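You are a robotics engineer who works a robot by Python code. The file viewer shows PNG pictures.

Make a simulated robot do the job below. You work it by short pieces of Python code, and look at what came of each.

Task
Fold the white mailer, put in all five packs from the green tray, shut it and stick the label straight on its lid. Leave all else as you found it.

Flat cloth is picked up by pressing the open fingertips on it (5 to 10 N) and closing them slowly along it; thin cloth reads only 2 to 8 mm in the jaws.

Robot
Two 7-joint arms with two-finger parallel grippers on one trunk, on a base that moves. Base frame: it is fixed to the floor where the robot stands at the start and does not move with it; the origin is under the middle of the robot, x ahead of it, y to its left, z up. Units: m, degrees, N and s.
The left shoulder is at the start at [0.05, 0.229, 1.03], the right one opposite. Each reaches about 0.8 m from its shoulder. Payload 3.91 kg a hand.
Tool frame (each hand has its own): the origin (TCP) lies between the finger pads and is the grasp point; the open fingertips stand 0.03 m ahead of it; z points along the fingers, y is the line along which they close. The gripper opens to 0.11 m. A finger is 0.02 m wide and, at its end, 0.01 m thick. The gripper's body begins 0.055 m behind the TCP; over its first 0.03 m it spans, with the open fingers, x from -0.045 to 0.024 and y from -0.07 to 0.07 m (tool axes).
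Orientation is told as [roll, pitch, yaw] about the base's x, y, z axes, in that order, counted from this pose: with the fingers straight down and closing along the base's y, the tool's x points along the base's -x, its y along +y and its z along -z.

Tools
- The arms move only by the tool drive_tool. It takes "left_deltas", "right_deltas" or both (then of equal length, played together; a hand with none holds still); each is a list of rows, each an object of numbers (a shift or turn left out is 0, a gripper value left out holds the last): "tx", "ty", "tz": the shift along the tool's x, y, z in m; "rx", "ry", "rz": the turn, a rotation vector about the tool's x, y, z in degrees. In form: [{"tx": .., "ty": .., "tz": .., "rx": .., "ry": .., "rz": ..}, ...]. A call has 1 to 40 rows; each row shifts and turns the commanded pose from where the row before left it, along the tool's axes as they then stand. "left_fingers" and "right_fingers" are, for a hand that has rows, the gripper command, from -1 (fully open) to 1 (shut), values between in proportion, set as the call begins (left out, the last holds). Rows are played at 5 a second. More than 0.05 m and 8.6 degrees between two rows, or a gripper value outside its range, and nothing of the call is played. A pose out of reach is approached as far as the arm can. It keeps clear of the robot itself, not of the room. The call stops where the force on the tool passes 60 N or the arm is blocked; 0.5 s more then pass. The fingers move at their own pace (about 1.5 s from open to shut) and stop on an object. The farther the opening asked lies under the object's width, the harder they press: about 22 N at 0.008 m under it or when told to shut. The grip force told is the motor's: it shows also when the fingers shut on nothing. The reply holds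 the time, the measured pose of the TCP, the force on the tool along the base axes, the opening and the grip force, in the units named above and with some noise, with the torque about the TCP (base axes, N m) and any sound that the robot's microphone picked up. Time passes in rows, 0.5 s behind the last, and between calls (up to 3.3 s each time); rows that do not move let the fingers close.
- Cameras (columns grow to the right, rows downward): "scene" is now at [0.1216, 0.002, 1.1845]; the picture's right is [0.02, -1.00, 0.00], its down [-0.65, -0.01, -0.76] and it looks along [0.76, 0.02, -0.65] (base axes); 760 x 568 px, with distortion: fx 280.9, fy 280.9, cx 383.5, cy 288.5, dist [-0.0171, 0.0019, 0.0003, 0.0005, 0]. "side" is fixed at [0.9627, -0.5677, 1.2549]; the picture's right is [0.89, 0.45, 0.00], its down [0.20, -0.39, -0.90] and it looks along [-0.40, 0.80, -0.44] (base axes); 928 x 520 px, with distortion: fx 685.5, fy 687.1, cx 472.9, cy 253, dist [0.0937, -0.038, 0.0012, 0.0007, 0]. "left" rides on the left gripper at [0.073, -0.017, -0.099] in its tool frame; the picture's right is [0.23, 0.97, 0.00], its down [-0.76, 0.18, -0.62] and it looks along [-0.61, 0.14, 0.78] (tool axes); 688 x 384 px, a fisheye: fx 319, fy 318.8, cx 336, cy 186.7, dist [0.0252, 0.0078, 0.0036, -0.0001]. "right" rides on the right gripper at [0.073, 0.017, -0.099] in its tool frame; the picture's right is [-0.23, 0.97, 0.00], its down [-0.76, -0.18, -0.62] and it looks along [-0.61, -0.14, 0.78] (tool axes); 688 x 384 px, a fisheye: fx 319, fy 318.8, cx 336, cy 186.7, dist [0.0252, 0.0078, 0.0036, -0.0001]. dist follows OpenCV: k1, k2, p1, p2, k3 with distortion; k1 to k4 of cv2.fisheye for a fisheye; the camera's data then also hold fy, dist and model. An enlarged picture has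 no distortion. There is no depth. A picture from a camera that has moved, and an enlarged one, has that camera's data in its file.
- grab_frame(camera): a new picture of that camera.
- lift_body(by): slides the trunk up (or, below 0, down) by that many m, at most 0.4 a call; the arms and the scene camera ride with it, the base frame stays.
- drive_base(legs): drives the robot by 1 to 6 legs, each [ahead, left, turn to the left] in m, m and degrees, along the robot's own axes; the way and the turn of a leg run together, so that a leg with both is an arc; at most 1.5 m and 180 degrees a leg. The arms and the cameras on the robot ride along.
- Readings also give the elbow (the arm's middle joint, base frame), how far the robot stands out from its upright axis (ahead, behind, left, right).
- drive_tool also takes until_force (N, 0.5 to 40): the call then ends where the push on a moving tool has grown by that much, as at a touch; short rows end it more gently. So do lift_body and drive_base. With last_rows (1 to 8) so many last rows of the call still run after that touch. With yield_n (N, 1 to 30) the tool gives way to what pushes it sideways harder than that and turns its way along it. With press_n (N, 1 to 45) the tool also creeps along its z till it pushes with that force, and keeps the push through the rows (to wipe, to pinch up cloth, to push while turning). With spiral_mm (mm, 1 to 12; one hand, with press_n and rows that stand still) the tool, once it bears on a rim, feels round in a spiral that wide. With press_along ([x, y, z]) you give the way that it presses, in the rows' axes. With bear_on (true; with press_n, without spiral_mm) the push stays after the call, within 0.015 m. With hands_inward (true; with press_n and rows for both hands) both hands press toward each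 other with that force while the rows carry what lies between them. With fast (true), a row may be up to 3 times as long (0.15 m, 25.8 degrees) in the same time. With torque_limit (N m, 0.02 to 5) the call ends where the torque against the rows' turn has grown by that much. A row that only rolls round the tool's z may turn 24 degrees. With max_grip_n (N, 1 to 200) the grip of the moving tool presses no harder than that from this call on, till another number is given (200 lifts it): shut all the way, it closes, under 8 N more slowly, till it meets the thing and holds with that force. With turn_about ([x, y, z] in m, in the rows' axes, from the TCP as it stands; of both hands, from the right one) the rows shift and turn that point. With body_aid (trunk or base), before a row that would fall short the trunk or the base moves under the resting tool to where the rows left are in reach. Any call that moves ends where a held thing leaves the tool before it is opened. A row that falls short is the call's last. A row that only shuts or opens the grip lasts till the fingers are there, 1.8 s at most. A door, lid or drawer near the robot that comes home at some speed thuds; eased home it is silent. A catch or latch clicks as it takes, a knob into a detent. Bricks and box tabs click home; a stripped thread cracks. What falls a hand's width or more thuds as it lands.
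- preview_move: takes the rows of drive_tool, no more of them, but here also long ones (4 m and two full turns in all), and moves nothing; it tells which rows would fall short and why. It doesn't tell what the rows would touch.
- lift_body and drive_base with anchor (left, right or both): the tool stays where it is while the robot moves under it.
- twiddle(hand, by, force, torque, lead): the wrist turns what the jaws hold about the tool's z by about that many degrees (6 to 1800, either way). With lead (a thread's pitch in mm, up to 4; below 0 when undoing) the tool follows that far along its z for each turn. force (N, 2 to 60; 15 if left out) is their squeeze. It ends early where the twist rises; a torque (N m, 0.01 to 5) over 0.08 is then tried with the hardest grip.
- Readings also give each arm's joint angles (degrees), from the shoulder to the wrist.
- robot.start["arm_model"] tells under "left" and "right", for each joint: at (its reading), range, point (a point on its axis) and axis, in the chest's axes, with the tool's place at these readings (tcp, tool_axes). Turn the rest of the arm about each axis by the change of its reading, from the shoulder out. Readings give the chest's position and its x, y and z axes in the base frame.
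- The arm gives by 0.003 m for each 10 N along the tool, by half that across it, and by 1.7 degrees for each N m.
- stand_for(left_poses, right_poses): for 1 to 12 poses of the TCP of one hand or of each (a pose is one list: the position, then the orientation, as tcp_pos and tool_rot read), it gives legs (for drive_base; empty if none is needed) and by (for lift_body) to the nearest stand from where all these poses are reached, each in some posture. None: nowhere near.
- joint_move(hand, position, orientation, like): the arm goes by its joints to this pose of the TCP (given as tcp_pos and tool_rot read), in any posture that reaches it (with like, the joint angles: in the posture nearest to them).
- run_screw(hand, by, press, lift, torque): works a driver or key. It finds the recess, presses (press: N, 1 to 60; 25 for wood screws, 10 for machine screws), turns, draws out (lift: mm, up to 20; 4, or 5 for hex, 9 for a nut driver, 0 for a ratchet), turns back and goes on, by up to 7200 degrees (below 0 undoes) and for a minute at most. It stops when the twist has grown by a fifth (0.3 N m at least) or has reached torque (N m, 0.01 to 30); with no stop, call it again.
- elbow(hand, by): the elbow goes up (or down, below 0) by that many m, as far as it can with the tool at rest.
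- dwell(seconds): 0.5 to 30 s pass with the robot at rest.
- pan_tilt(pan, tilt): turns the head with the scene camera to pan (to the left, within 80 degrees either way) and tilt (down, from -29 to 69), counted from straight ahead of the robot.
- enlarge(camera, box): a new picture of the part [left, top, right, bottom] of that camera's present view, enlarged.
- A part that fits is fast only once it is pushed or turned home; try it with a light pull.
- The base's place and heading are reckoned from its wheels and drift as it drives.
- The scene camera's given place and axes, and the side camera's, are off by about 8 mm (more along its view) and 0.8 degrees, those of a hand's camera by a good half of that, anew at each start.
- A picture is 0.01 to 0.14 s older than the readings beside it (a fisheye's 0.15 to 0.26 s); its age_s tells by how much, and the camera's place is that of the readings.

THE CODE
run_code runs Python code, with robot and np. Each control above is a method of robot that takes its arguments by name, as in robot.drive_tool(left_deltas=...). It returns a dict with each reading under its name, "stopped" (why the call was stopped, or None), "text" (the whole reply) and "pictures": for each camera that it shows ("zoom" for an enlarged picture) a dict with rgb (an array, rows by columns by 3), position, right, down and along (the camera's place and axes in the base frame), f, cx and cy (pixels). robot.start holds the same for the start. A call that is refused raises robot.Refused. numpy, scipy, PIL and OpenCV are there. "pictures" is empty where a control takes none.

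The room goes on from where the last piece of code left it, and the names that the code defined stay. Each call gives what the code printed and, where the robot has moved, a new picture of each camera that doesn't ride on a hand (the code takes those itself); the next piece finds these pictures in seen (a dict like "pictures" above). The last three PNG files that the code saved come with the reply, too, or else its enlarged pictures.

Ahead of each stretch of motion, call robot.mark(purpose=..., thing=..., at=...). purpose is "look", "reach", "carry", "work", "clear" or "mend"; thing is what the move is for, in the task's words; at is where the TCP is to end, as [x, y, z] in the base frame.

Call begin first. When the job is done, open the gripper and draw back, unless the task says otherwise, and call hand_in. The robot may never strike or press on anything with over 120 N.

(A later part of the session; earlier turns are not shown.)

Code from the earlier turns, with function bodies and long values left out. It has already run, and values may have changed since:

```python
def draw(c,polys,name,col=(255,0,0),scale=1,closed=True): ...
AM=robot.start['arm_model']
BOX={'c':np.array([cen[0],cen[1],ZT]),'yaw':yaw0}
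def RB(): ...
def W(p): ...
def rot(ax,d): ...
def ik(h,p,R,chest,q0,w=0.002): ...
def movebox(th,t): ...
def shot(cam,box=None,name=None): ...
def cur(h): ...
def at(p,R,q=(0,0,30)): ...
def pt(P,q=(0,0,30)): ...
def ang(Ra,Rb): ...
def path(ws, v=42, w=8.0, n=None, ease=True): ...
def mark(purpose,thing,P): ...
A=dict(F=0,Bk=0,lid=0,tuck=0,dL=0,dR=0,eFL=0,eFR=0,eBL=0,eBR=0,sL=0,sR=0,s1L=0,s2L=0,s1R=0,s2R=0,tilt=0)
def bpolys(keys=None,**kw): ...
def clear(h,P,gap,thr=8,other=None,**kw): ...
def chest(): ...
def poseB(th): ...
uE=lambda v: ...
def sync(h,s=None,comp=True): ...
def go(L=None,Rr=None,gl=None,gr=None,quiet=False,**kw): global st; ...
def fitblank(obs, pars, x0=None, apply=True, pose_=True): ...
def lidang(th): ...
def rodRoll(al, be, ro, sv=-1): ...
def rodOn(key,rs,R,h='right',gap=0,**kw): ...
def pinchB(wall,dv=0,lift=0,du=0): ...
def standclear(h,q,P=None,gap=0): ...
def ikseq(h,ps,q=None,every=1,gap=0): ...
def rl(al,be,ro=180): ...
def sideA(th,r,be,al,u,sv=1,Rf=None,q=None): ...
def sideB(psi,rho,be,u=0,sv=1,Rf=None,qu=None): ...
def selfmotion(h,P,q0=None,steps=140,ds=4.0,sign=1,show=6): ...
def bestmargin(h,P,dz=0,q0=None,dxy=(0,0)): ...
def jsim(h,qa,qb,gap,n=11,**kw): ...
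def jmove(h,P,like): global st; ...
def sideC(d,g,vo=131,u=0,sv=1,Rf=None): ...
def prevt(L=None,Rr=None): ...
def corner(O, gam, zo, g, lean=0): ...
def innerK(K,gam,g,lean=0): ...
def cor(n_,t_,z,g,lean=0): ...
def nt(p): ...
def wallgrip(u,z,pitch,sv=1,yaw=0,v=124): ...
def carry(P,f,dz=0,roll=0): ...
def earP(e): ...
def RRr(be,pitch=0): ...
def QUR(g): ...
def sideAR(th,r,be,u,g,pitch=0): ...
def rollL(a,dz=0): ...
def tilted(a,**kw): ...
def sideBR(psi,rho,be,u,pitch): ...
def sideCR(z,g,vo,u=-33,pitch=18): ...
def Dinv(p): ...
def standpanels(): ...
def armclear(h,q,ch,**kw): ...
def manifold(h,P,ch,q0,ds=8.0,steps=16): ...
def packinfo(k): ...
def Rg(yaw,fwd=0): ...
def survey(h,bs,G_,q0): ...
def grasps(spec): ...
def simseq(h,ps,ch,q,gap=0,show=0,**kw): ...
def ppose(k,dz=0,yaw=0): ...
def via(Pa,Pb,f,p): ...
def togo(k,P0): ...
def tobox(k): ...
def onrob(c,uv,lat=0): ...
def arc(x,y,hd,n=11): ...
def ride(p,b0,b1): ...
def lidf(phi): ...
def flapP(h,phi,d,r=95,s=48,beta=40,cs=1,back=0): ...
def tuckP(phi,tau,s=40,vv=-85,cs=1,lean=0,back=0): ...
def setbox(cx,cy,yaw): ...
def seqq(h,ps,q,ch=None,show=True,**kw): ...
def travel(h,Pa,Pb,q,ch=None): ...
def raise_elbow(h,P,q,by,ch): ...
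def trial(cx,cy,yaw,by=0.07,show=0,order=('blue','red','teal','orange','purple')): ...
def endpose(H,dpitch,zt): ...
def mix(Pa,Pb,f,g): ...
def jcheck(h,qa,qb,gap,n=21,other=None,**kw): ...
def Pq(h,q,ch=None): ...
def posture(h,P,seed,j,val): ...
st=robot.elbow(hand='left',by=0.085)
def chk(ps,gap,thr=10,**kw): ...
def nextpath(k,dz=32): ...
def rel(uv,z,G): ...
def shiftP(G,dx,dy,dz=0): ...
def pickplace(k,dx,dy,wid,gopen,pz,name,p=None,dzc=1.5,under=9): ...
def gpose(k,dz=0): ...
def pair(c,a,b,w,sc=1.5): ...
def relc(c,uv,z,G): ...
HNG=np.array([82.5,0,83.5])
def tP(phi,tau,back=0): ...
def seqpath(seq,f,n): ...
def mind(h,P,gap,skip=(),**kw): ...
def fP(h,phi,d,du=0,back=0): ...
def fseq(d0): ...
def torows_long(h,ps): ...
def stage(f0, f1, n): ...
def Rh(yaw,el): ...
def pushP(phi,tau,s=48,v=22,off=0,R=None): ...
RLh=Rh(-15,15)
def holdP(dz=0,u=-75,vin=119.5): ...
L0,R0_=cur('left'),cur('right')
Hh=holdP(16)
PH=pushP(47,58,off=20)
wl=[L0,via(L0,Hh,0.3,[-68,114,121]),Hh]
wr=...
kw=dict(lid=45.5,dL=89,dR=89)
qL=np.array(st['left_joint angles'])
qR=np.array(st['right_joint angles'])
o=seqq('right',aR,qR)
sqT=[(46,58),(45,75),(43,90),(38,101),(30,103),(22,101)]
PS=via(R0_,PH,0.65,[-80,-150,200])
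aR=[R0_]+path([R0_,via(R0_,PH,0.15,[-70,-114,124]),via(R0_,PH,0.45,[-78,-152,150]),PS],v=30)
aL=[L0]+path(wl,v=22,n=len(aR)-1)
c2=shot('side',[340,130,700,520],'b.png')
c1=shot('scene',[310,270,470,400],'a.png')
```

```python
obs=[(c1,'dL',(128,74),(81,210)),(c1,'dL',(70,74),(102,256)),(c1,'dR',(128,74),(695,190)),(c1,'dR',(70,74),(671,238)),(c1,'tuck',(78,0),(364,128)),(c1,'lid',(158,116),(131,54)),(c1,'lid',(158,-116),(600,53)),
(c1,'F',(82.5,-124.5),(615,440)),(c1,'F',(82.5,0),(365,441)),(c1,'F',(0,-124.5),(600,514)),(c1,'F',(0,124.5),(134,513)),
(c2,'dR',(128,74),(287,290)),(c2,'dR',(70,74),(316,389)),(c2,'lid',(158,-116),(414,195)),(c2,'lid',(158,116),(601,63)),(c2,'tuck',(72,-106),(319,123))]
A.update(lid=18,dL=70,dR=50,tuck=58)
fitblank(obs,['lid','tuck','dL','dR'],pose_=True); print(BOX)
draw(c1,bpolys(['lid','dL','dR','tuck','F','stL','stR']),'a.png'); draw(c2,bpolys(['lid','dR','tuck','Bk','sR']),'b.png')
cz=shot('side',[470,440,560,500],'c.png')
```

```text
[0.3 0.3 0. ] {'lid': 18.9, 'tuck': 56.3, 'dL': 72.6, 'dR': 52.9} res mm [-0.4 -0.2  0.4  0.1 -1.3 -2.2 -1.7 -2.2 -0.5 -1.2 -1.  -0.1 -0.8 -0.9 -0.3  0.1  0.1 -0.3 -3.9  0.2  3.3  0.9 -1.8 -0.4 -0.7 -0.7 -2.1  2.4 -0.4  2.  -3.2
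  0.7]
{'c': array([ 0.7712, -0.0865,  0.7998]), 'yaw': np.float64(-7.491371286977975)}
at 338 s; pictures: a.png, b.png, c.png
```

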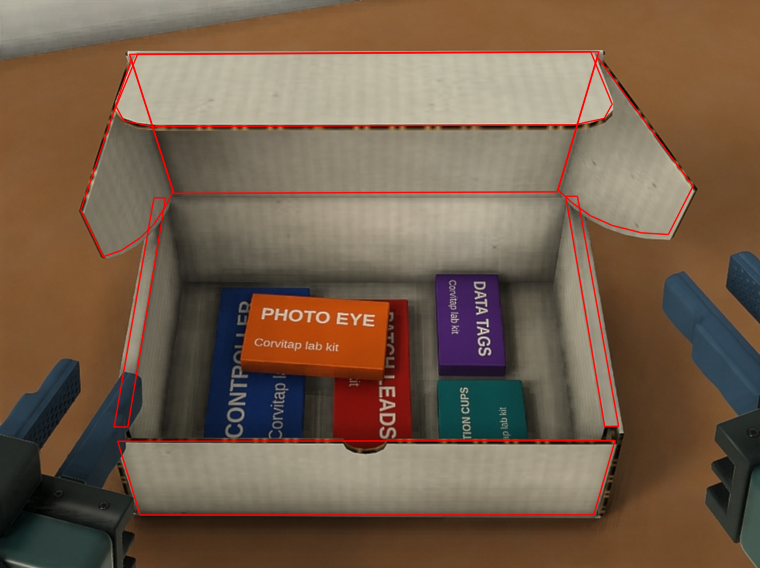

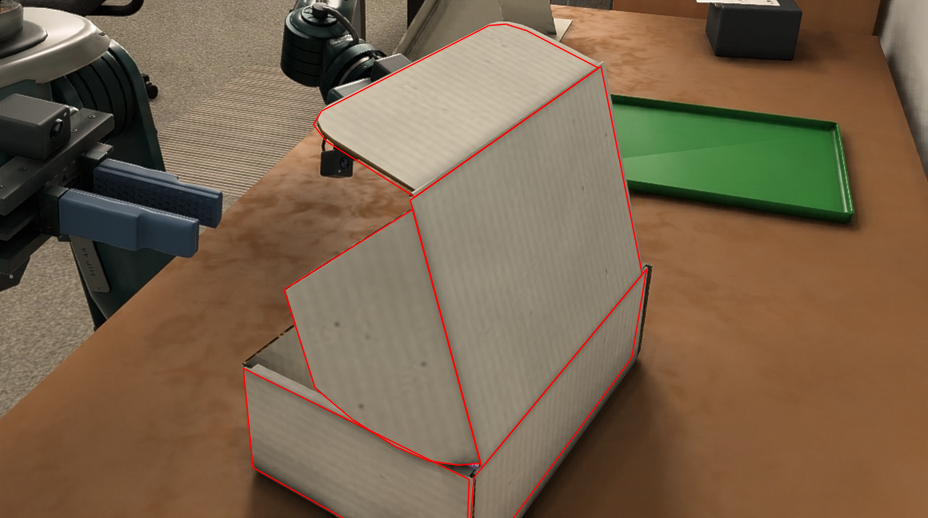

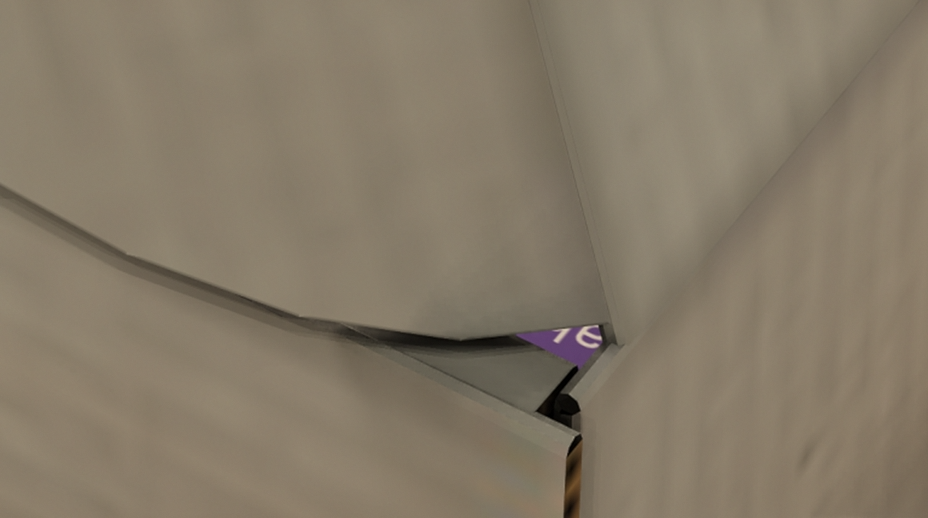

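```python
TIPC=np.array([(x,y,27) for x in(-7,7) for y in(-7,7)],float)
def lidP(phi,R,r=70,v=-72,off=0):
    er,n=lidf(phi); no=-n; c=R@np.array([0,0,27.]); low=((TIPC@R.T-c)@no).min()
    return at(HNG+r*er+[0,v,0]+(4.5+off-low)*no,R,(0,0,27))
qL=np.array(st['left_joint angles']); qR=np.array(st['right_joint angles'])
GL=fP('left',72.6,72.6); GR=fP('right',72.6,53)
aL=path([cur('left'),via(cur('left'),GL,0.6,[-62,143,175]),fP('left',72.6,72.6,back=48),GL],v=28,w=7); aR=path([cur('right'),via(cur('right'),GR,0.6,[-45,-168,205]),fP('right',72.6,53,back=48),GR],v=28,w=7,n=len(aL))
print(len(aL),max(ang(a[1],b[1]) for a,b in zip(aR,aR[1:])))
for P,Q in zip(aL,aR): print(np.round(pt(P)),mind('left',P,30),np.round(pt(Q)),mind('right',Q,30))
oL=seqq('left',aL[1::2],qL); oR=seqq('right',aR[1::2],qR)
sq=[(75,0.25),(78,0.55),(78,0.85),(74,1),(66,1),(56,1),(46,1)]
oL=seqq('left',[fP('left',p,72.6+22.4*f) for p,f in sq],oL[-1]); oR=seqq('right',[fP('right',p,53+42*f) for p,f in sq],oR[-1])
qRe=oR[-1]; qLe=oL[-1]; Re_=fP('right',46,95)
res=[]
for yaw in(40,55,70,85):
  for el in(40,50,60,70):
    for roll in(-60,-30,0,30):
        R=Rh(yaw,el)@rot('z',roll); d=min(mind('right',lidP(p,R),0,skip=('lid',),lid=91.5-p,dL=89,dR=89,tuck=t)[0] for p,t in((46,57),(25,101),(0,90)))
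        if d<10: continue
        q=travel('right',Re_,lidP(46,R),qRe); q2,e=ik('right',W(lidP(0,R)[0]),RB()@R,chest(),q); rg=np.array(AM['right']['range'])
        res.append((round(ang(R,Re_[1])),yaw,el,roll,d,np.round(q).astype(int).tolist(),round(min(np.minimum(x-rg[:,0],rg[:,1]-x).min() for x in(q,q2)))))
for x in sorted(res)[:14]: print(x)
```

```text
7 6.690399897313912
[-70. 133. 124.] (np.float64(29.0), 'f-/stL') [ -72. -156.  203.] (np.float64(56.3), 'f-/dR')
[-68. 139. 148.] (np.float64(47.3), 'f+/dL') [ -58. -165.  206.] (np.float64(47.5), 'f-/dR')
[-63. 143. 171.] (np.float64(37.6), 'f+/dL') [ -45. -168.  205.] (np.float64(37.3), 'f-/dR')
[-47. 142. 187.] (np.float64(25.4), 'f+/dL') [ -31. -167.  199.] (np.float64(25.4), 'f-/dR')
[-22. 139. 188.] (np.float64(12.4), 'f-/dL') [ -14. -164.  189.] (np.float64(12.3), 'f+/dR')
[ -1. 133. 175.] (np.float64(12.7), 'f-/dL') [   6. -152.  175.] (np.float64(12.6), 'f+/dR')
[  6. 131. 167.] (np.float64(13.3), 'f+/dL') [  14. -146.  169.] (np.float64(13.0), 'f-/dR')
    [ 18  50 -63 122 -33 -49  80] err 0 mg 22 stand 70 elbow [ 0.12  0.45 -0.2 ] wrist [ 0.27  0.19 -0.25]
    [ 30  52 -64 126  -9 -57  66] err 0 mg 18 stand 53 elbow [ 0.16  0.46 -0.17] wrist [ 0.3   0.19 -0.18]
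    [ 36  46 -65 117  -2 -54  61] err 0 mg 27 stand 33 elbow [ 0.19  0.44 -0.18] wrist [ 0.35  0.18 -0.19]
    [  9  57 -43 126 -16 -31  62] err 0 mg 18 stand  elbow [ 0.09 -0.48 -0.18] wrist [ 0.29 -0.25 -0.2 ]
    [ 31  61 -57 122  13 -33  41] err 0 mg 22 stand  elbow [ 0.14 -0.49 -0.14] wrist [ 0.33 -0.26 -0.17]
    [ 39  54 -63 112  21 -34  32] err 0 mg 32 stand  elbow [ 0.18 -0.47 -0.15] wrist [ 0.38 -0.24 -0.18]
    [ 37  41 -64 114  -2 -60  63] err 0 mg 30 stand 30 elbow [ 0.2   0.42 -0.19] wrist [ 0.36  0.16 -0.19]
    [ 38  36 -63 113   0 -69  65] err 0 mg 31 stand 36 elbow [ 0.22  0.4  -0.2 ] wrist [ 0.36  0.14 -0.18]
    [ 38  32 -62 111  -4 -76  69] err 0 mg 33 stand 50 elbow [ 0.22  0.38 -0.21] wrist [ 0.36  0.11 -0.18]
    [ 35  30 -64 111 -13 -77  74] err 0 mg 33 stand 57 elbow [ 0.22  0.37 -0.22] wrist [ 0.35  0.1  -0.19]
    [ 31  31 -67 110 -27 -73  82] err 0 mg 34 stand 56 elbow [ 0.2   0.37 -0.23] wrist [ 0.33  0.1  -0.23]
    [ 27  31 -72 105 -45 -71  94] err 0 mg 39 stand 60 elbow [ 0.18  0.37 -0.24] wrist [ 0.3   0.1  -0.29]
    [ 25  29 -76  96 -62 -71 108] err 0 mg 44 stand 68 elbow [ 0.17  0.36 -0.25] wrist [ 0.29  0.1  -0.34]
    [ 35  47 -59 112  12 -45  43] err 0 mg 32 stand  elbow [ 0.19 -0.44 -0.18] wrist [ 0.37 -0.21 -0.18]
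    [ 34  39 -56 113   5 -61  52] err 0 mg 31 stand  elbow [ 0.2  -0.41 -0.2 ] wrist [ 0.37 -0.16 -0.17]
    [ 32  30 -56 112  -5 -73  61] err 0 mg 32 stand  elbow [ 0.21 -0.37 -0.23] wrist [ 0.36 -0.12 -0.18]
    [ 29  26 -57 110 -16 -76  68] err 0 mg 34 stand  elbow [ 0.2  -0.35 -0.24] wrist [ 0.35 -0.1  -0.19]
    [ 25  27 -60 109 -30 -71  76] err 0 mg 35 stand  elbow [ 0.18 -0.36 -0.25] wrist [ 0.33 -0.1  -0.23]
    [ 21  28 -65 105 -48 -67  90] err 0 mg 39 stand  elbow [ 0.16 -0.36 -0.26] wrist [ 0.3  -0.1  -0.29]
    [ 20  27 -69  96 -65 -67 105] err 0 mg 48 stand  elbow [ 0.15 -0.35 -0.27] wrist [ 0.29 -0.1  -0.34]
(68, 40, 60, 30, np.float64(13.2), [55, 28, -64, 86, 54, -65, 41], 50)
(74, 55, 60, 30, np.float64(15.6), [62, 30, -72, 81, 71, -59, 21], 53)
(75, 40, 70, 30, np.float64(24.1), [56, 20, -59, 78, 53, -79, 36], 36)
(80, 55, 70, 30, np.float64(24.0), [62, 23, -67, 74, 65, -74, 20], 41)
(81, 40, 70, 0, np.float64(13.3), [65, 24, -73, 78, 63, -71, 11], 44)
(83, 70, 60, 30, np.float64(17.6), [69, 29, -80, 73, 88, -57, -2], 52)
(87, 70, 70, 30, np.float64(23.9), [67, 23, -74, 69, 78, -71, 2], 44)
(89, 55, 70, 0, np.float64(13.2), [71, 25, -82, 74, 76, -65, -7], 48)
(91, 85, 50, 30, np.float64(12.9), [72, 29, -87, 63, 115, -55, -36], 49)
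(93, 85, 60, 30, np.float64(19.7), [74, 26, -88, 64, 104, -60, -25], 49)
(96, 85, 40, 0, np.float64(10.1), [80, 29, -111, 60, -26, 46, 91], 36)
(96, 85, 70, 30, np.float64(24.2), [73, 21, -82, 62, 90, -70, -18], 44)
(99, 70, 70, 0, np.float64(13.3), [78, 24, -92, 69, 91, -61, -27], 47)
(109, 85, 70, 0, np.float64(13.1), [84, 21, -104, 62, 108, -59, -49], 40)
at 338 s; pictures: none, as the robot has not moved
```

```python
r=prevt(aL,aR); assert 'every row' in r['text']
mark('mend','dust flaps of the mailer',GL); go(aL,aR,30,30); print(armclear('left',np.array(st['left_joint angles']),chest()))
cL=shot('left'); draw(cL,bpolys(['dL']),'a.png',scale=1.5); cR=shot('right'); draw(cR,bpolys(['dR']),'b.png',scale=1.5)
```

```text
preview: every row is in reach
t 340.1 stopped: None
left tcp [-17.7 139.8 180.6] tip [  7.9 133.5 166.4] err [ 1.4  2.5 -0.2] 0.1 F [ 0.2 -0.7 -0.6] M [-0.03  0.02  0.  ] gap 0.0301 grip 0.0 q [ 36  45 -65 114  -3 -52  61]
right tcp [  -8.5 -159.8  185.9] tip [  14.  -147.1  170.7] err [ 0.1 -1.   1.8] 0.1 F [ 0.9 -0.4  0.1] M [-0.    0.03  0.02] gap 0.0303 grip 0.0 q [ 41  52 -66 110  20 -33  34]
   | left joints allow a turn about the tool's z of: [300.0, -170.0]
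   | right joints allow a turn about the tool's z of: [210.0, -290.0]
   | stops so far: 2, the hardest at 79 N
(32, 122, 226)
at 340 s; pictures: scene, side, a.png, b.png
```

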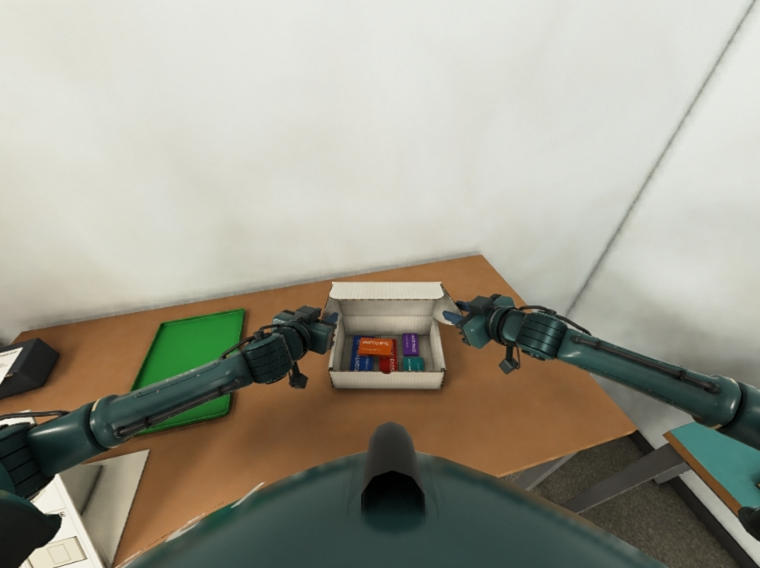

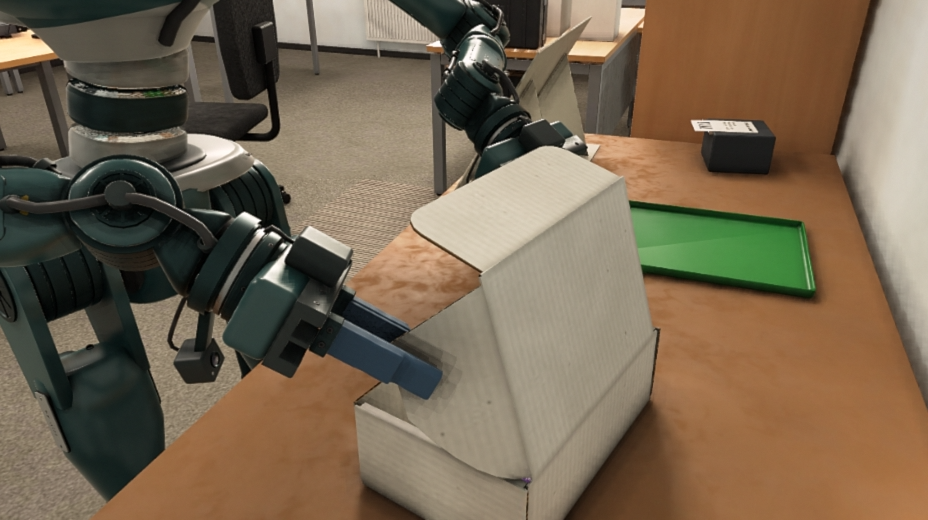

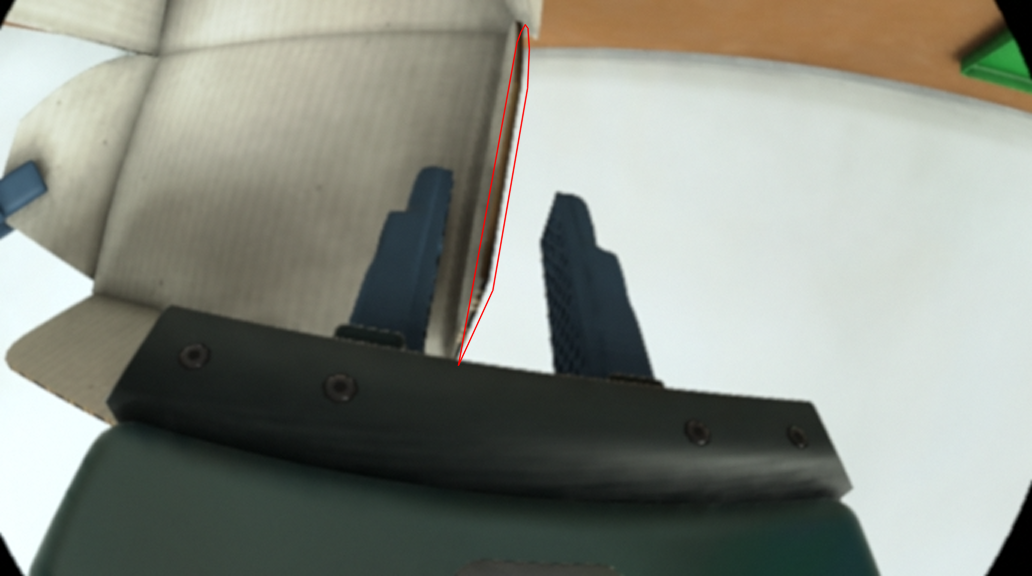

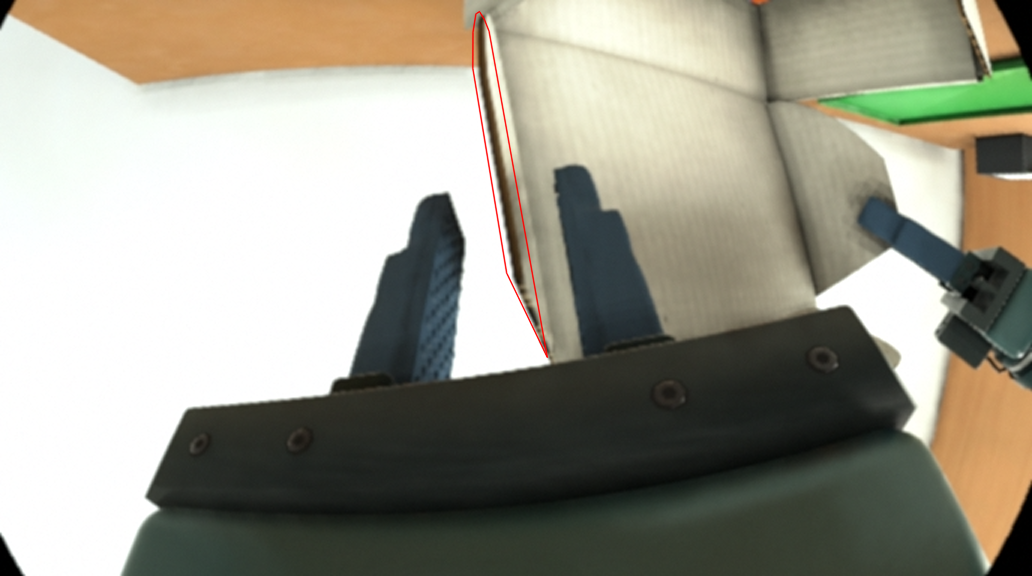

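```python
mark('work','dust flaps of the mailer',fP('left',46,95)); go([fP('left',72.6,74)],[fP('right',72.6,54.5)],0,0)
sq=[(73.5,0.08),(75,0.22),(76.5,0.38),(77.5,0.55),(77.5,0.72),(77,0.88),(75,1.0)]
go([fP('left',p,74+21*f) for p,f in sq],[fP('right',p,54.5+40.5*f) for p,f in sq])
assert max(np.linalg.norm(st[h+'_contact_force']) for h in('left','right'))<10
sq=np.linspace(75,46,8)[1:]
go([fP('left',p,95) for p in sq],[fP('right',p,95) for p in sq],until_force=8)
A.update(lid=45.5,dL=95,dR=95,tuck=56.5)
c1=shot('scene',[310,275,465,410]); draw(c1,bpolys(['lid','tuck','F']),'a.png')
c2=shot('side',[330,180,690,520]); draw(c2,bpolys(['lid','dR','tuck','Bk','sR']),'b.png')
```

```text
t 341.2 stopped: None
left tcp [-18.7 137.1 181.8] tip [  7.  131.1 167.5] err [1.  1.4 1.2] 0.5 F [-0.4 -2.   0.5] M [ 0.02  0.02 -0.11] gap 0.0021 grip 22.1 q [ 36  44 -64 114  -3 -54  61]
right tcp [  -9.3 -156.4  184.9] tip [  13.4 -143.9  169.8] err [0.4 1.  1.2] 0.5 F [0.5 1.  0.6] M [-0.02  0.07  0.08] gap 0.0023 grip 22.5 q [ 40  52 -64 110  18 -34  35]
   | left joints allow a turn about the tool's z of: [300.0, -170.0]
   | right joints allow a turn about the tool's z of: [210.0, -290.0]
   | stops so far: 2, the hardest at 79 N
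t 342.9 stopped: None
left tcp [-17.4 111.6 184.3] tip [  8.5 113.5 169.2] err [0.5 1.8 0.1] 0.3 F [-0.2 -0.3 -0.4] M [-0.07  0.07 -0.07] gap 0.0021 grip 21.7 q [ 36  30 -63 111 -11 -77  73]
right tcp [ -18.2 -110.   184.3] tip [   7.7 -111.8  169.3] err [-0.3 -0.2  0.1] 0.1 F [-0.7  0.   0.5] M [-0.07  0.06  0.05] gap 0.0023 grip 22.1 q [ 30  26 -57 110 -14 -77  68]
   | left joints allow a turn about the tool's z of: [310.0, -130.0]
   | right joints allow a turn about the tool's z of: [110.0, -310.0]
   | stops so far: 2, the hardest at 79 N
t 347.0 stopped: None
left tcp [-53.2 112.2 123.4] tip [-23.3 114.  122.7] err [0.9 2.4 0.5] 0.2 F [-0.3 -1.  -3.1] M [ 0.05 -0.4  -0.01] gap 0.0021 grip 21.9 q [ 22  29 -72  96 -63 -69 106]
right tcp [ -53.4 -110.8  123.6] tip [ -23.4 -112.5  123.2] err [ 0.7 -1.   0.7] 0.4 F [-0.7 -1.   7.4] M [-0.03  0.12 -0.12] gap 0.0023 grip 22.0 q [ 18  26 -67  96 -67 -65 104]
   | left joints allow a turn about the tool's z of: [320.0, -70.0]
   | right joints allow a turn about the tool's z of: [70.0, -320.0]
   | stops so far: 2, the hardest at 79 N
at 347 s; pictures: scene, side, a.png, b.png
```

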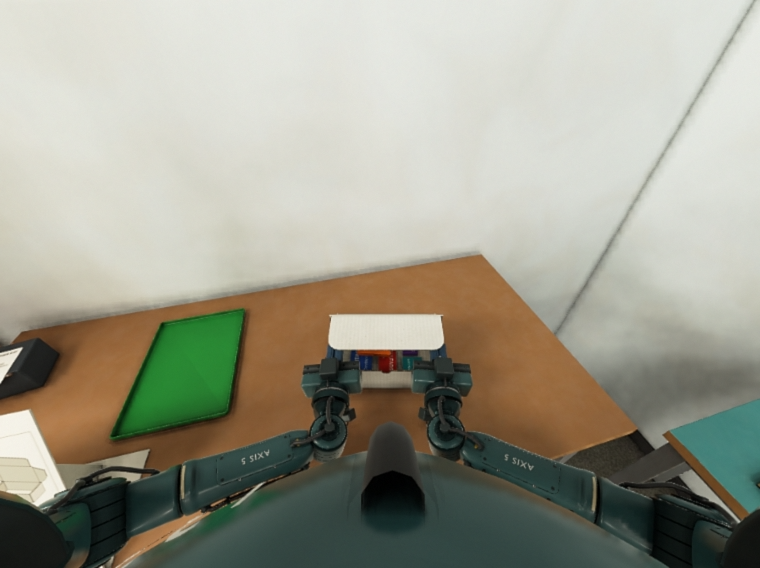

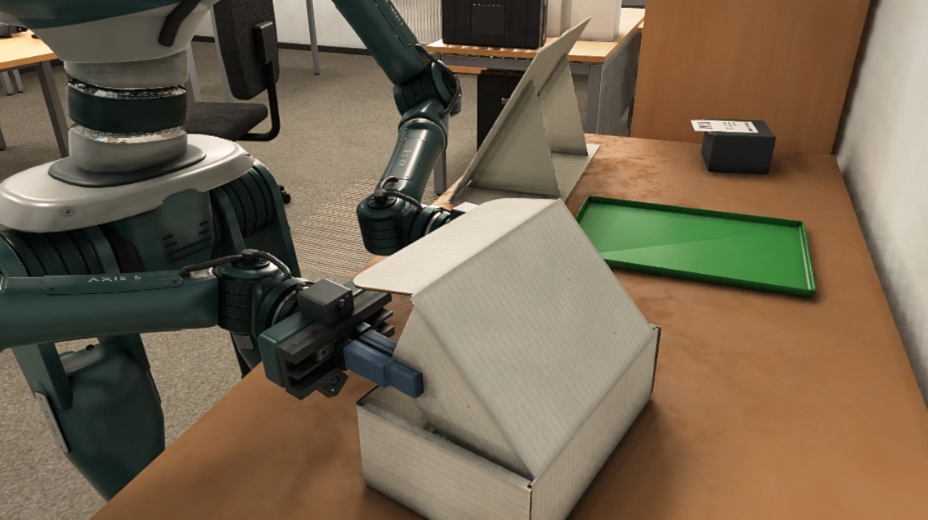

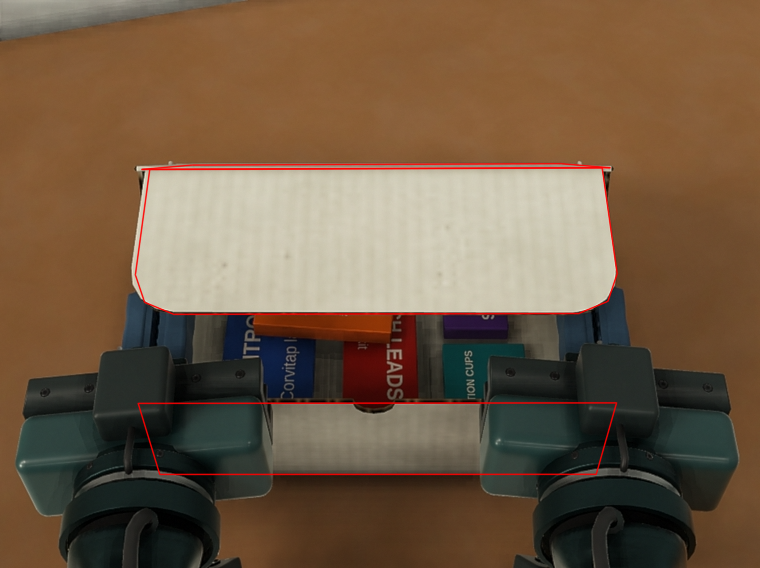

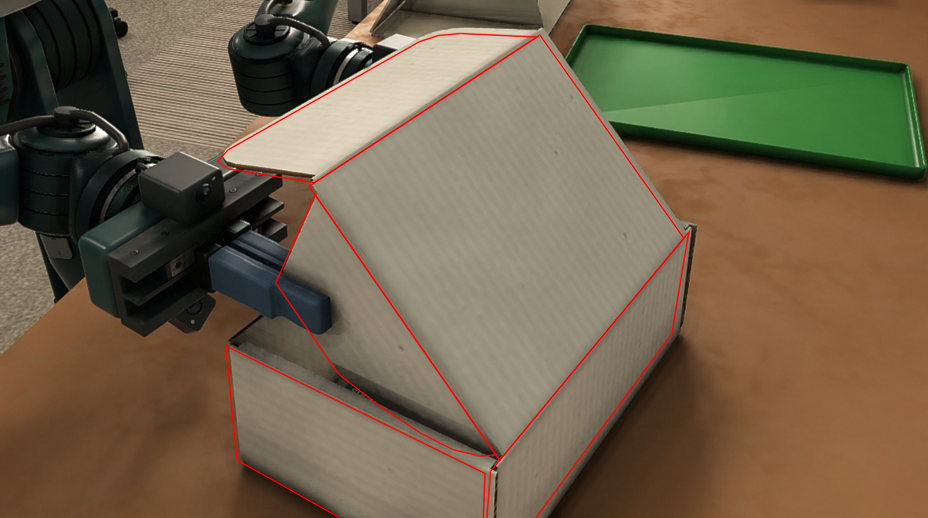

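```python
RT=Rh(42,62)@rot('z',30); R0_=cur('right'); Hv=lidP(46,RT,off=16); print(np.round(pt(Hv)))
wr=[R0_,via(R0_,Hv,0.03,[-68,-117,124]),via(R0_,Hv,0.25,[-66,-160,134]),via(R0_,Hv,0.62,[-5,-168,160]),via(R0_,Hv,0.9,[44,-125,166]),Hv]
aR=path(wr,v=32,w=7.5); kw=dict(lid=45.5,dL=95,dR=89)
for P in aR: print(np.round(pt(P)),mind('right',P,22,**kw))
qR=np.array(st['right_joint angles']); o=seqq('right',aR[1::2]+[lidP(p,RT) for p in(46,30,15,0)],qR); prevt(None,aR)
```

```text
[ 54. -71. 150.]
[ -41. -112.  122.] (np.float64(3.3), 'f-/dR')
[ -68. -117.  124.] (np.float64(12.7), 'f+/dR')
[ -67. -138.  127.] (np.float64(9.0), 'f+/dR')
[ -66. -159.  133.] (np.float64(21.7), 'f+/dR')
[ -59. -164.  140.] (np.float64(25.3), 'f+/dR')
[ -41. -167.  148.] (np.float64(27.3), 'f+/dR')
[ -20. -168.  156.] (np.float64(23.0), 'body/tuck')
[  -1. -167.  161.] (np.float64(25.6), 'body/tuck')
[  20. -156.  164.] (np.float64(18.6), 'f+/dR')
[  38. -136.  166.] (np.float64(13.1), 'f+/lid')
[  49. -112.  164.] (np.float64(19.5), 'f+/lid')
[ 54. -84. 155.] (np.float64(17.2), 'f+/lid')
[ 54. -71. 150.] (np.float64(14.4), 'f+/lid')
    [ 13  30 -68 105 -66 -68 101] err 0 mg 39 stand  elbow [ 0.12 -0.37 -0.27] wrist [ 0.25 -0.1  -0.33]
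    [ 17  44 -66 118 -42 -62  92] err 0 mg 26 stand  elbow [ 0.13 -0.43 -0.22] wrist [ 0.26 -0.17 -0.27]
    [ 29  50 -65 122 -10 -59  80] err 0 mg 22 stand  elbow [ 0.16 -0.45 -0.18] wrist [ 0.31 -0.19 -0.21]
    [ 43  50 -65 114  23 -56  62] err 0 mg 30 stand  elbow [ 0.2  -0.45 -0.15] wrist [ 0.38 -0.21 -0.16]
    [ 54  40 -64  98  49 -62  44] err 0 mg 46 stand  elbow [ 0.26 -0.41 -0.14] wrist [ 0.46 -0.19 -0.12]
    [ 59  28 -64  84  57 -67  37] err 0 mg 48 stand  elbow [ 0.3  -0.36 -0.14] wrist [ 0.51 -0.15 -0.12]
    [ 57  27 -65  84  57 -67  38] err 0 mg 48 stand  elbow [ 0.29 -0.35 -0.15] wrist [ 0.5  -0.14 -0.13]
    [ 55  28 -66  87  55 -66  40] err 0 mg 49 stand  elbow [ 0.29 -0.36 -0.15] wrist [ 0.49 -0.14 -0.15]
    [ 53  29 -67  88  53 -64  41] err 0 mg 51 stand  elbow [ 0.28 -0.36 -0.16] wrist [ 0.48 -0.14 -0.16]
    [ 51  29 -68  87  52 -62  41] err 0 mg 52 stand  elbow [ 0.27 -0.36 -0.17] wrist [ 0.47 -0.14 -0.18]
preview: every row is in reach
at 347 s; pictures: scene, side
```

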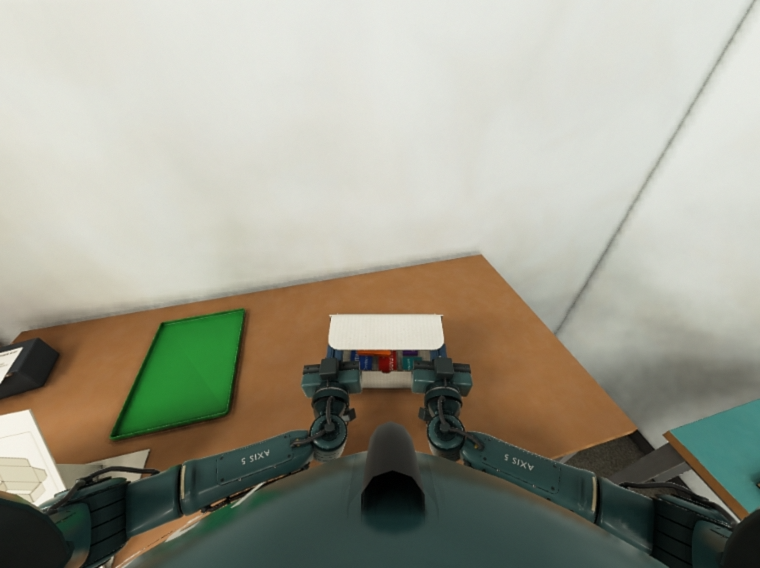

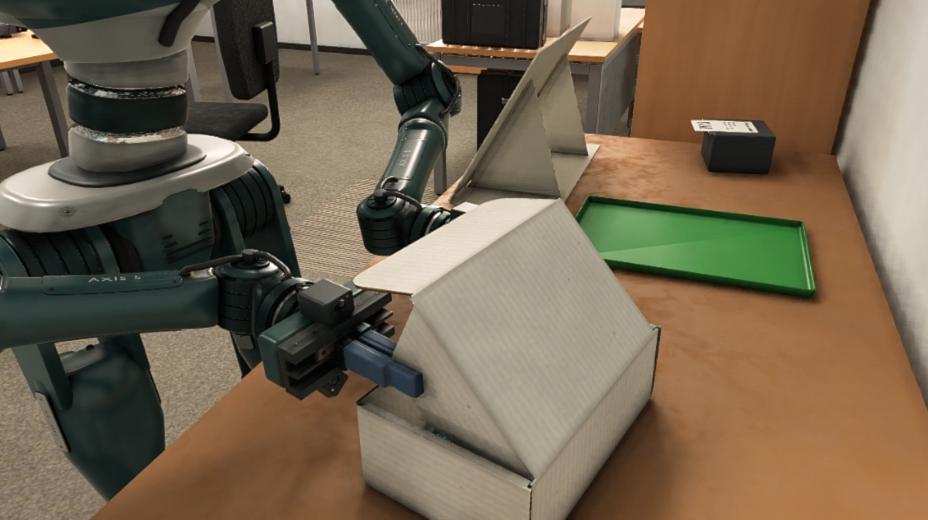

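```python
wr=[R0_,via(R0_,Hv,0.03,[-72,-116,124]),via(R0_,Hv,0.25,[-70,-160,134]),via(R0_,Hv,0.62,[-5,-172,162]),via(R0_,Hv,0.9,[46,-128,172]),Hv]
aR=[R0_]+path(wr,v=32,w=7.5); print([mind('right',P,22,**kw)[0] for P in aR])
mark('reach','lid of the mailer',lidP(46,RT)); go(None,aR,None,22)
c1=shot('scene',[310,275,465,410]); draw(c1,bpolys(['lid','tuck','F']),'a.png')
c2=shot('side',[330,180,690,520]); draw(c2,bpolys(['lid','dR','tuck','Bk','sR'],dR=89),'b.png')
```

```text
[np.float64(1.8), np.float64(3.2), np.float64(15.1), np.float64(12.8), np.float64(23.2), np.float64(27.8), np.float64(30.2), np.float64(26.8), np.float64(30.3), np.float64(21.6), np.float64(19.9), np.float64(24.2), np.float64(18.8), np.float64(14.4)]
t 351.3 stopped: None
left tcp [-53.1 112.4 122.9] tip [-23.1 114.2 122.1] err [1.  2.6 0. ] 0.4 F [-1.   1.1  1.9] M [ 0.02  0.02 -0.01] gap 0.0021 grip 22.1 q [ 22  29 -72  97 -63 -69 106]
right tcp [ 45.1 -80.  176.4] tip [ 55.6 -70.6 149.9] err [ 1.2  0.5 -0.2] 0.3 F [-0.9  0.2  0.4] M [-0.01 -0.01  0.04] gap 0.0222 grip 0.1 q [ 60  26 -66  81  58 -67  36]
   | right joints allow a turn about the tool's z of: [180.0, -220.0]
   | stops so far: 2, the hardest at 79 N
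at 351 s; pictures: scene, side, a.png, b.png
```

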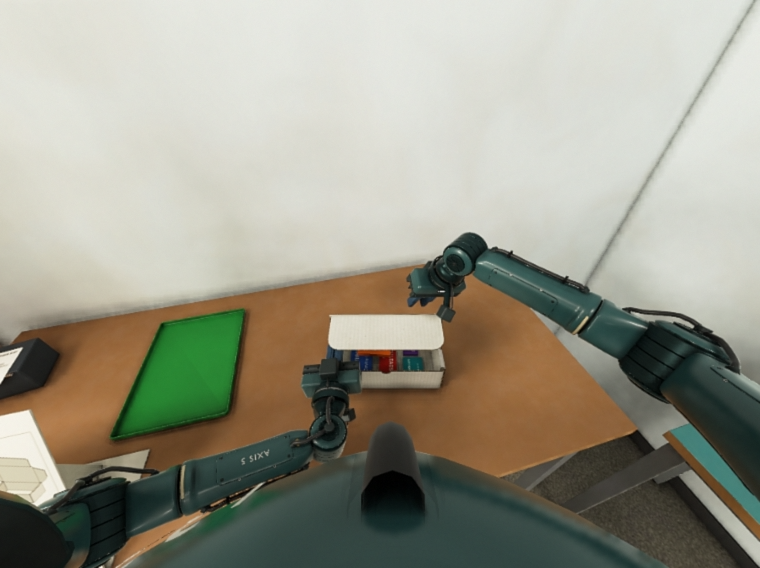

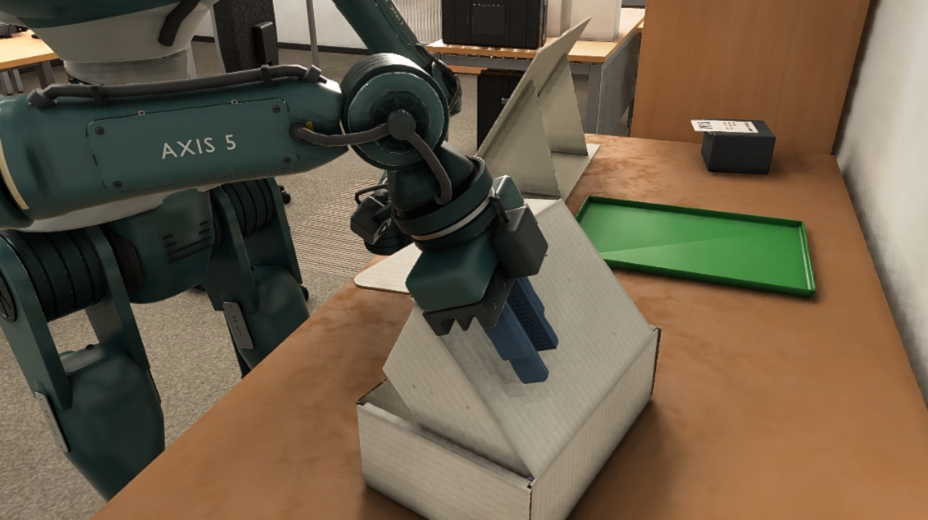

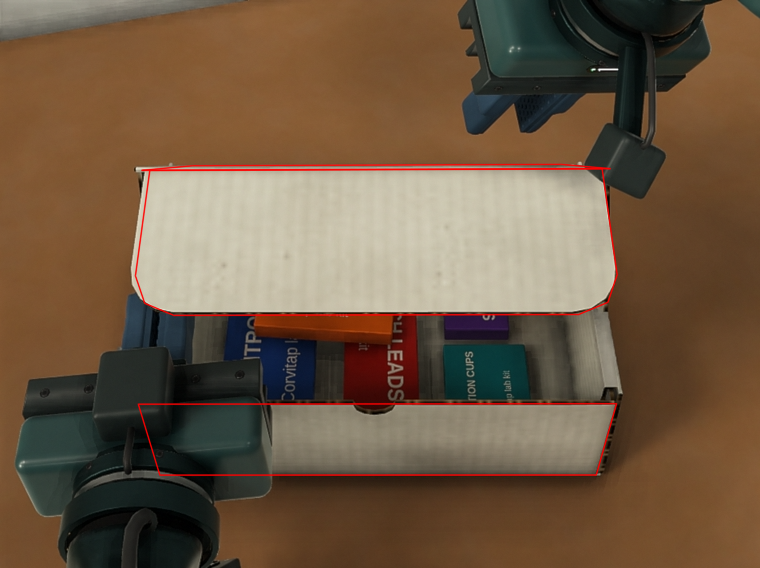

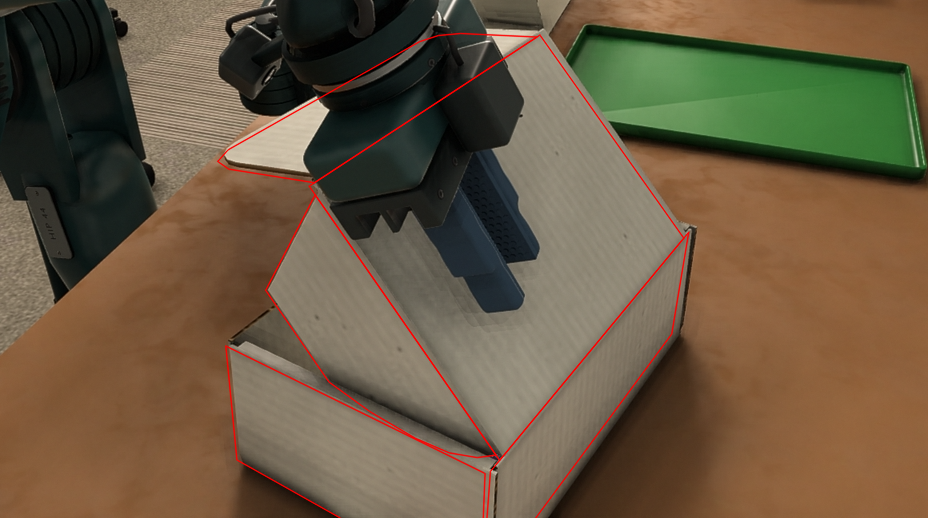

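```python
T46=lidP(46,RT,off=0.3); P=cur('right')
go(None,[mix(P,T46,f,f) for f in(0.25,0.55,0.8,0.95,1.0)],None,0)
RP=Rh(-35,12)
def pL(phi,tau,off=0,s=48): return pushP(phi,tau,s=s,v=-8,off=off,R=RP)
L0=cur('left'); PH=pL(46,56.5,off=16)
wl=[L0,via(L0,PH,0.12,[-72,116,124]),via(L0,PH,0.42,[-79,154,148]),via(L0,PH,0.62,[-80,153,200]),via(L0,PH,0.8,[-80,105,216]),PH]
aL=path(wl,v=34); kw=dict(lid=45.5,dL=89,dR=89)
for P in aL: print(np.round(pt(P)),mind('left',P,22,**kw))
qL=np.array(st['left_joint angles']); o=seqq('left',aL,qL)
sqT=[(46,56.5),(44.5,72),(42,88),(37,101),(30,103),(22,101)]
seqq('left',[pL(*x) for x in sqT],o[-1])
for ph,ta in sqT: print(ph,ta,clear('left',pL(ph,ta),0,thr=14,other=(lidP(ph,RT),0),lid=91.5-ph,tuck=ta,dL=89,dR=89),clear('right',lidP(ph,RT),0,thr=12,lid=91.5-ph,tuck=ta,dL=89,dR=89))
```

```text
t 352.6 stopped: None
left tcp [-53.1 112.4 122.9] tip [-23.1 114.2 122. ] err [1.  2.6 0. ] 0.6 F [-0.9  0.5  0.7] M [-0.02  0.07 -0.04] gap 0.0021 grip 21.8 q [ 22  29 -72  97 -63 -69 106]
right tcp [ 31.5 -81.6 166.5] tip [ 42.1 -72.3 140. ] err [-1.1 -1.2  0.9] 0.4 F [ 0.7 -0.5  0.8] M [-0.02 -0.    0.02] gap 0.0 grip 15.8 q [ 58  27 -66  84  57 -66  38]
   | right joints allow a turn about the tool's z of: [180.0, -220.0]
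   | stops so far: 2, the hardest at 79 N
[-42. 112. 122.] (np.float64(3.1), 'f+/dL')
[-72. 116. 124.] (np.float64(15.7), 'f+/dL')
[-77. 141. 135.] (np.float64(21.9), 'f-/dL')
[-79. 154. 157.] (np.float64(27.9), 'f-/tuck')
[-80. 154. 190.] (np.float64(22.0), 'f-/tuck')
[-80. 134. 211.] (np.float64(15.1), 'f-/tuck')
[-80. 100. 216.] (np.float64(16.2), 'f+/tuck')
[-79.  67. 216.] (np.float64(15.0), 'f+/tuck')
[-79.  33. 215.] (np.float64(14.5), 'f+/tuck')
[-79.  -1. 215.] (np.float64(14.0), 'f+/tuck')
[-79. -16. 215.] (np.float64(13.8), 'f+/tuck')
    [ 20  30 -73  99 -64 -70 106] err 0 mg 45 stand 70 elbow [ 0.15  0.37 -0.26] wrist [ 0.27  0.11 -0.34]
    [ 18  36 -75 106 -66 -69 106] err 0 mg 38 stand 65 elbow [ 0.14  0.39 -0.25] wrist [ 0.24  0.13 -0.33]
    [ 19  45 -76 112 -64 -61 108] err 0 mg 32 stand 64 elbow [ 0.13  0.44 -0.22] wrist [ 0.24  0.17 -0.32]
    [ 22  54 -76 118 -61 -54 108] err 0 mg 26 stand 67 elbow [ 0.13  0.47 -0.18] wrist [ 0.24  0.21 -0.29]
    [ 25  59 -75 124 -55 -49 105] err 0 mg 20 stand 71 elbow [ 0.13  0.49 -0.16] wrist [ 0.25  0.23 -0.25]
    [ 30  61 -76 128 -47 -44 100] err 0 mg 16 stand 71 elbow [ 0.14  0.49 -0.14] wrist [ 0.26  0.23 -0.22]
    [ 34  57 -78 128 -41 -43  93] err 0 mg 16 stand 62 elbow [ 0.16  0.48 -0.15] wrist [ 0.26  0.2  -0.21]
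    [ 36  52 -79 127 -37 -45  88] err 0 mg 17 stand 46 elbow [ 0.18  0.46 -0.16] wrist [ 0.27  0.18 -0.21]
    [ 39  46 -81 125 -33 -46  84] err 0 mg 19 stand 32 elbow [ 0.2   0.44 -0.18] wrist [ 0.27  0.15 -0.21]
    [ 41  41 -83 123 -30 -47  81] err 0 mg 21 stand 29 elbow [ 0.21  0.42 -0.19] wrist [ 0.28  0.12 -0.21]
    [ 42  38 -83 122 -29 -48  80] err 0 mg 22 stand 33 elbow [ 0.22  0.41 -0.19] wrist [ 0.28  0.11 -0.21]
    [ 40  38 -83 119 -32 -46  82] err 0 mg 25 stand 35 elbow [ 0.22  0.4  -0.19] wrist [ 0.28  0.11 -0.22]
    [ 38  37 -83 117 -35 -44  84] err 0 mg 27 stand 37 elbow [ 0.21  0.4  -0.2 ] wrist [ 0.28  0.11 -0.24]
    [ 37  36 -83 113 -38 -42  86] err 0 mg 31 stand 40 elbow [ 0.21  0.4  -0.21] wrist [ 0.29  0.11 -0.26]
    [ 35  35 -83 109 -43 -40  90] err 0 mg 35 stand 43 elbow [ 0.2   0.39 -0.22] wrist [ 0.29  0.11 -0.28]
    [ 32  34 -82 106 -48 -38  93] err 0 mg 38 stand 47 elbow [ 0.19  0.39 -0.22] wrist [ 0.29  0.11 -0.3 ]
    [ 30  33 -82 103 -53 -37  97] err 0 mg 41 stand 52 elbow [ 0.19  0.38 -0.23] wrist [ 0.28  0.11 -0.32]
46 56.5 ['f-/tuck 0', 'f+/tuck 0', 'body/tuck 13'] ['f-/lid 0', 'f+/lid 0']
44.5 72 ['f-/tuck 1', 'f+/tuck 0'] ['f-/lid 0', 'f+/lid 0']
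42 88 ['f-/tuck 3', 'f+/tuck 0'] ['f-/lid 0', 'f+/lid 0']
37 101 ['f-/tuck 4', 'f+/tuck 0'] ['f-/lid 0', 'f+/lid 0']
30 103 ['f-/tuck 5', 'f+/tuck 0'] ['f-/lid 0', 'f+/lid 0']
22 101 ['f-/F 9', 'f-/tuck 5', 'f+/F 10', 'f+/tuck 0'] ['f-/lid 0', 'f+/lid 0']
at 353 s; pictures: scene, side
```

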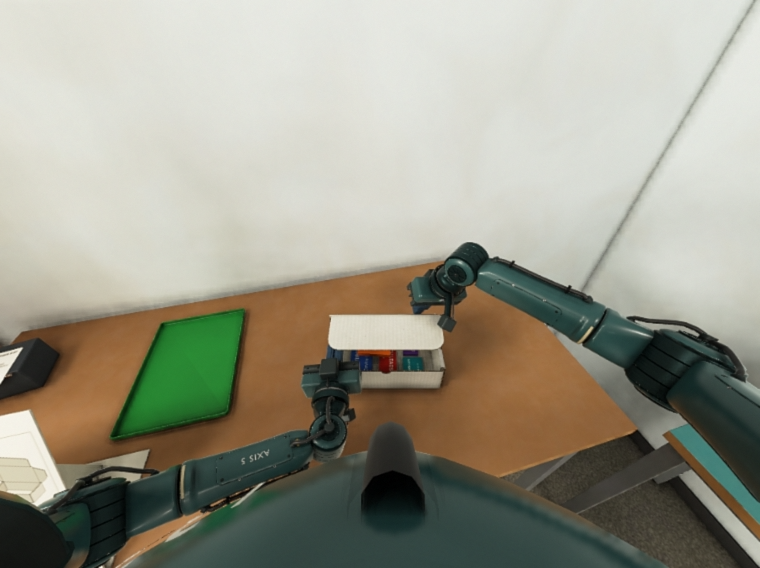

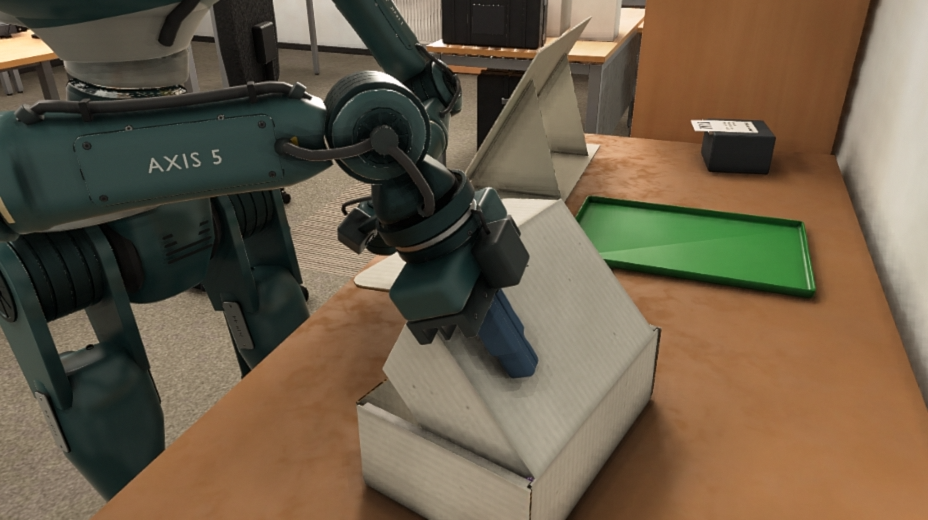

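```python
PS=via(L0,PH,0.62,[-80,153,200]); aL=[L0]+path(wl[:3]+[PS],v=30)
mark('reach','tuck flap of the mailer',pL(46,56.5)); go(aL,None,22)
c1=shot('scene',[310,275,465,410]); draw(c1,bpolys(['lid','tuck','F','stL','stR']),'a.png')
c2=shot('side',[330,180,690,520]); draw(c2,bpolys(['lid','dR','tuck','Bk','sR'],dR=89),'b.png'); cL=shot('left'); draw(cL,bpolys(['lid','dL','tuck','sL'],dL=89),'c.png',scale=1.5)
```

```text
t 355.1 stopped: None
left tcp [-108.6  165.2  204.1] tip [-80.7 154.9 200. ] err [-0.7  1.9  0.1] 0.2 F [ 1.4 -0.4  0.2] M [-0.02  0.03 -0.01] gap 0.0221 grip 0.0 q [ 26  61 -74 126 -52 -46 104]
right tcp [ 31.8 -81.6 166.4] tip [ 42.4 -72.3 139.9] err [-0.8 -1.1  0.8] 0.4 F [ 0.7 -1.3  0.4] M [ 0.02 -0.06  0.03] gap 0.0 grip 16.0 q [ 58  27 -66  84  57 -66  38]
   | left joints allow a turn about the tool's z of: [300.0, -210.0]
   | stops so far: 2, the hardest at 79 N
at 355 s; pictures: scene, side, a.png, b.png, c.png
```

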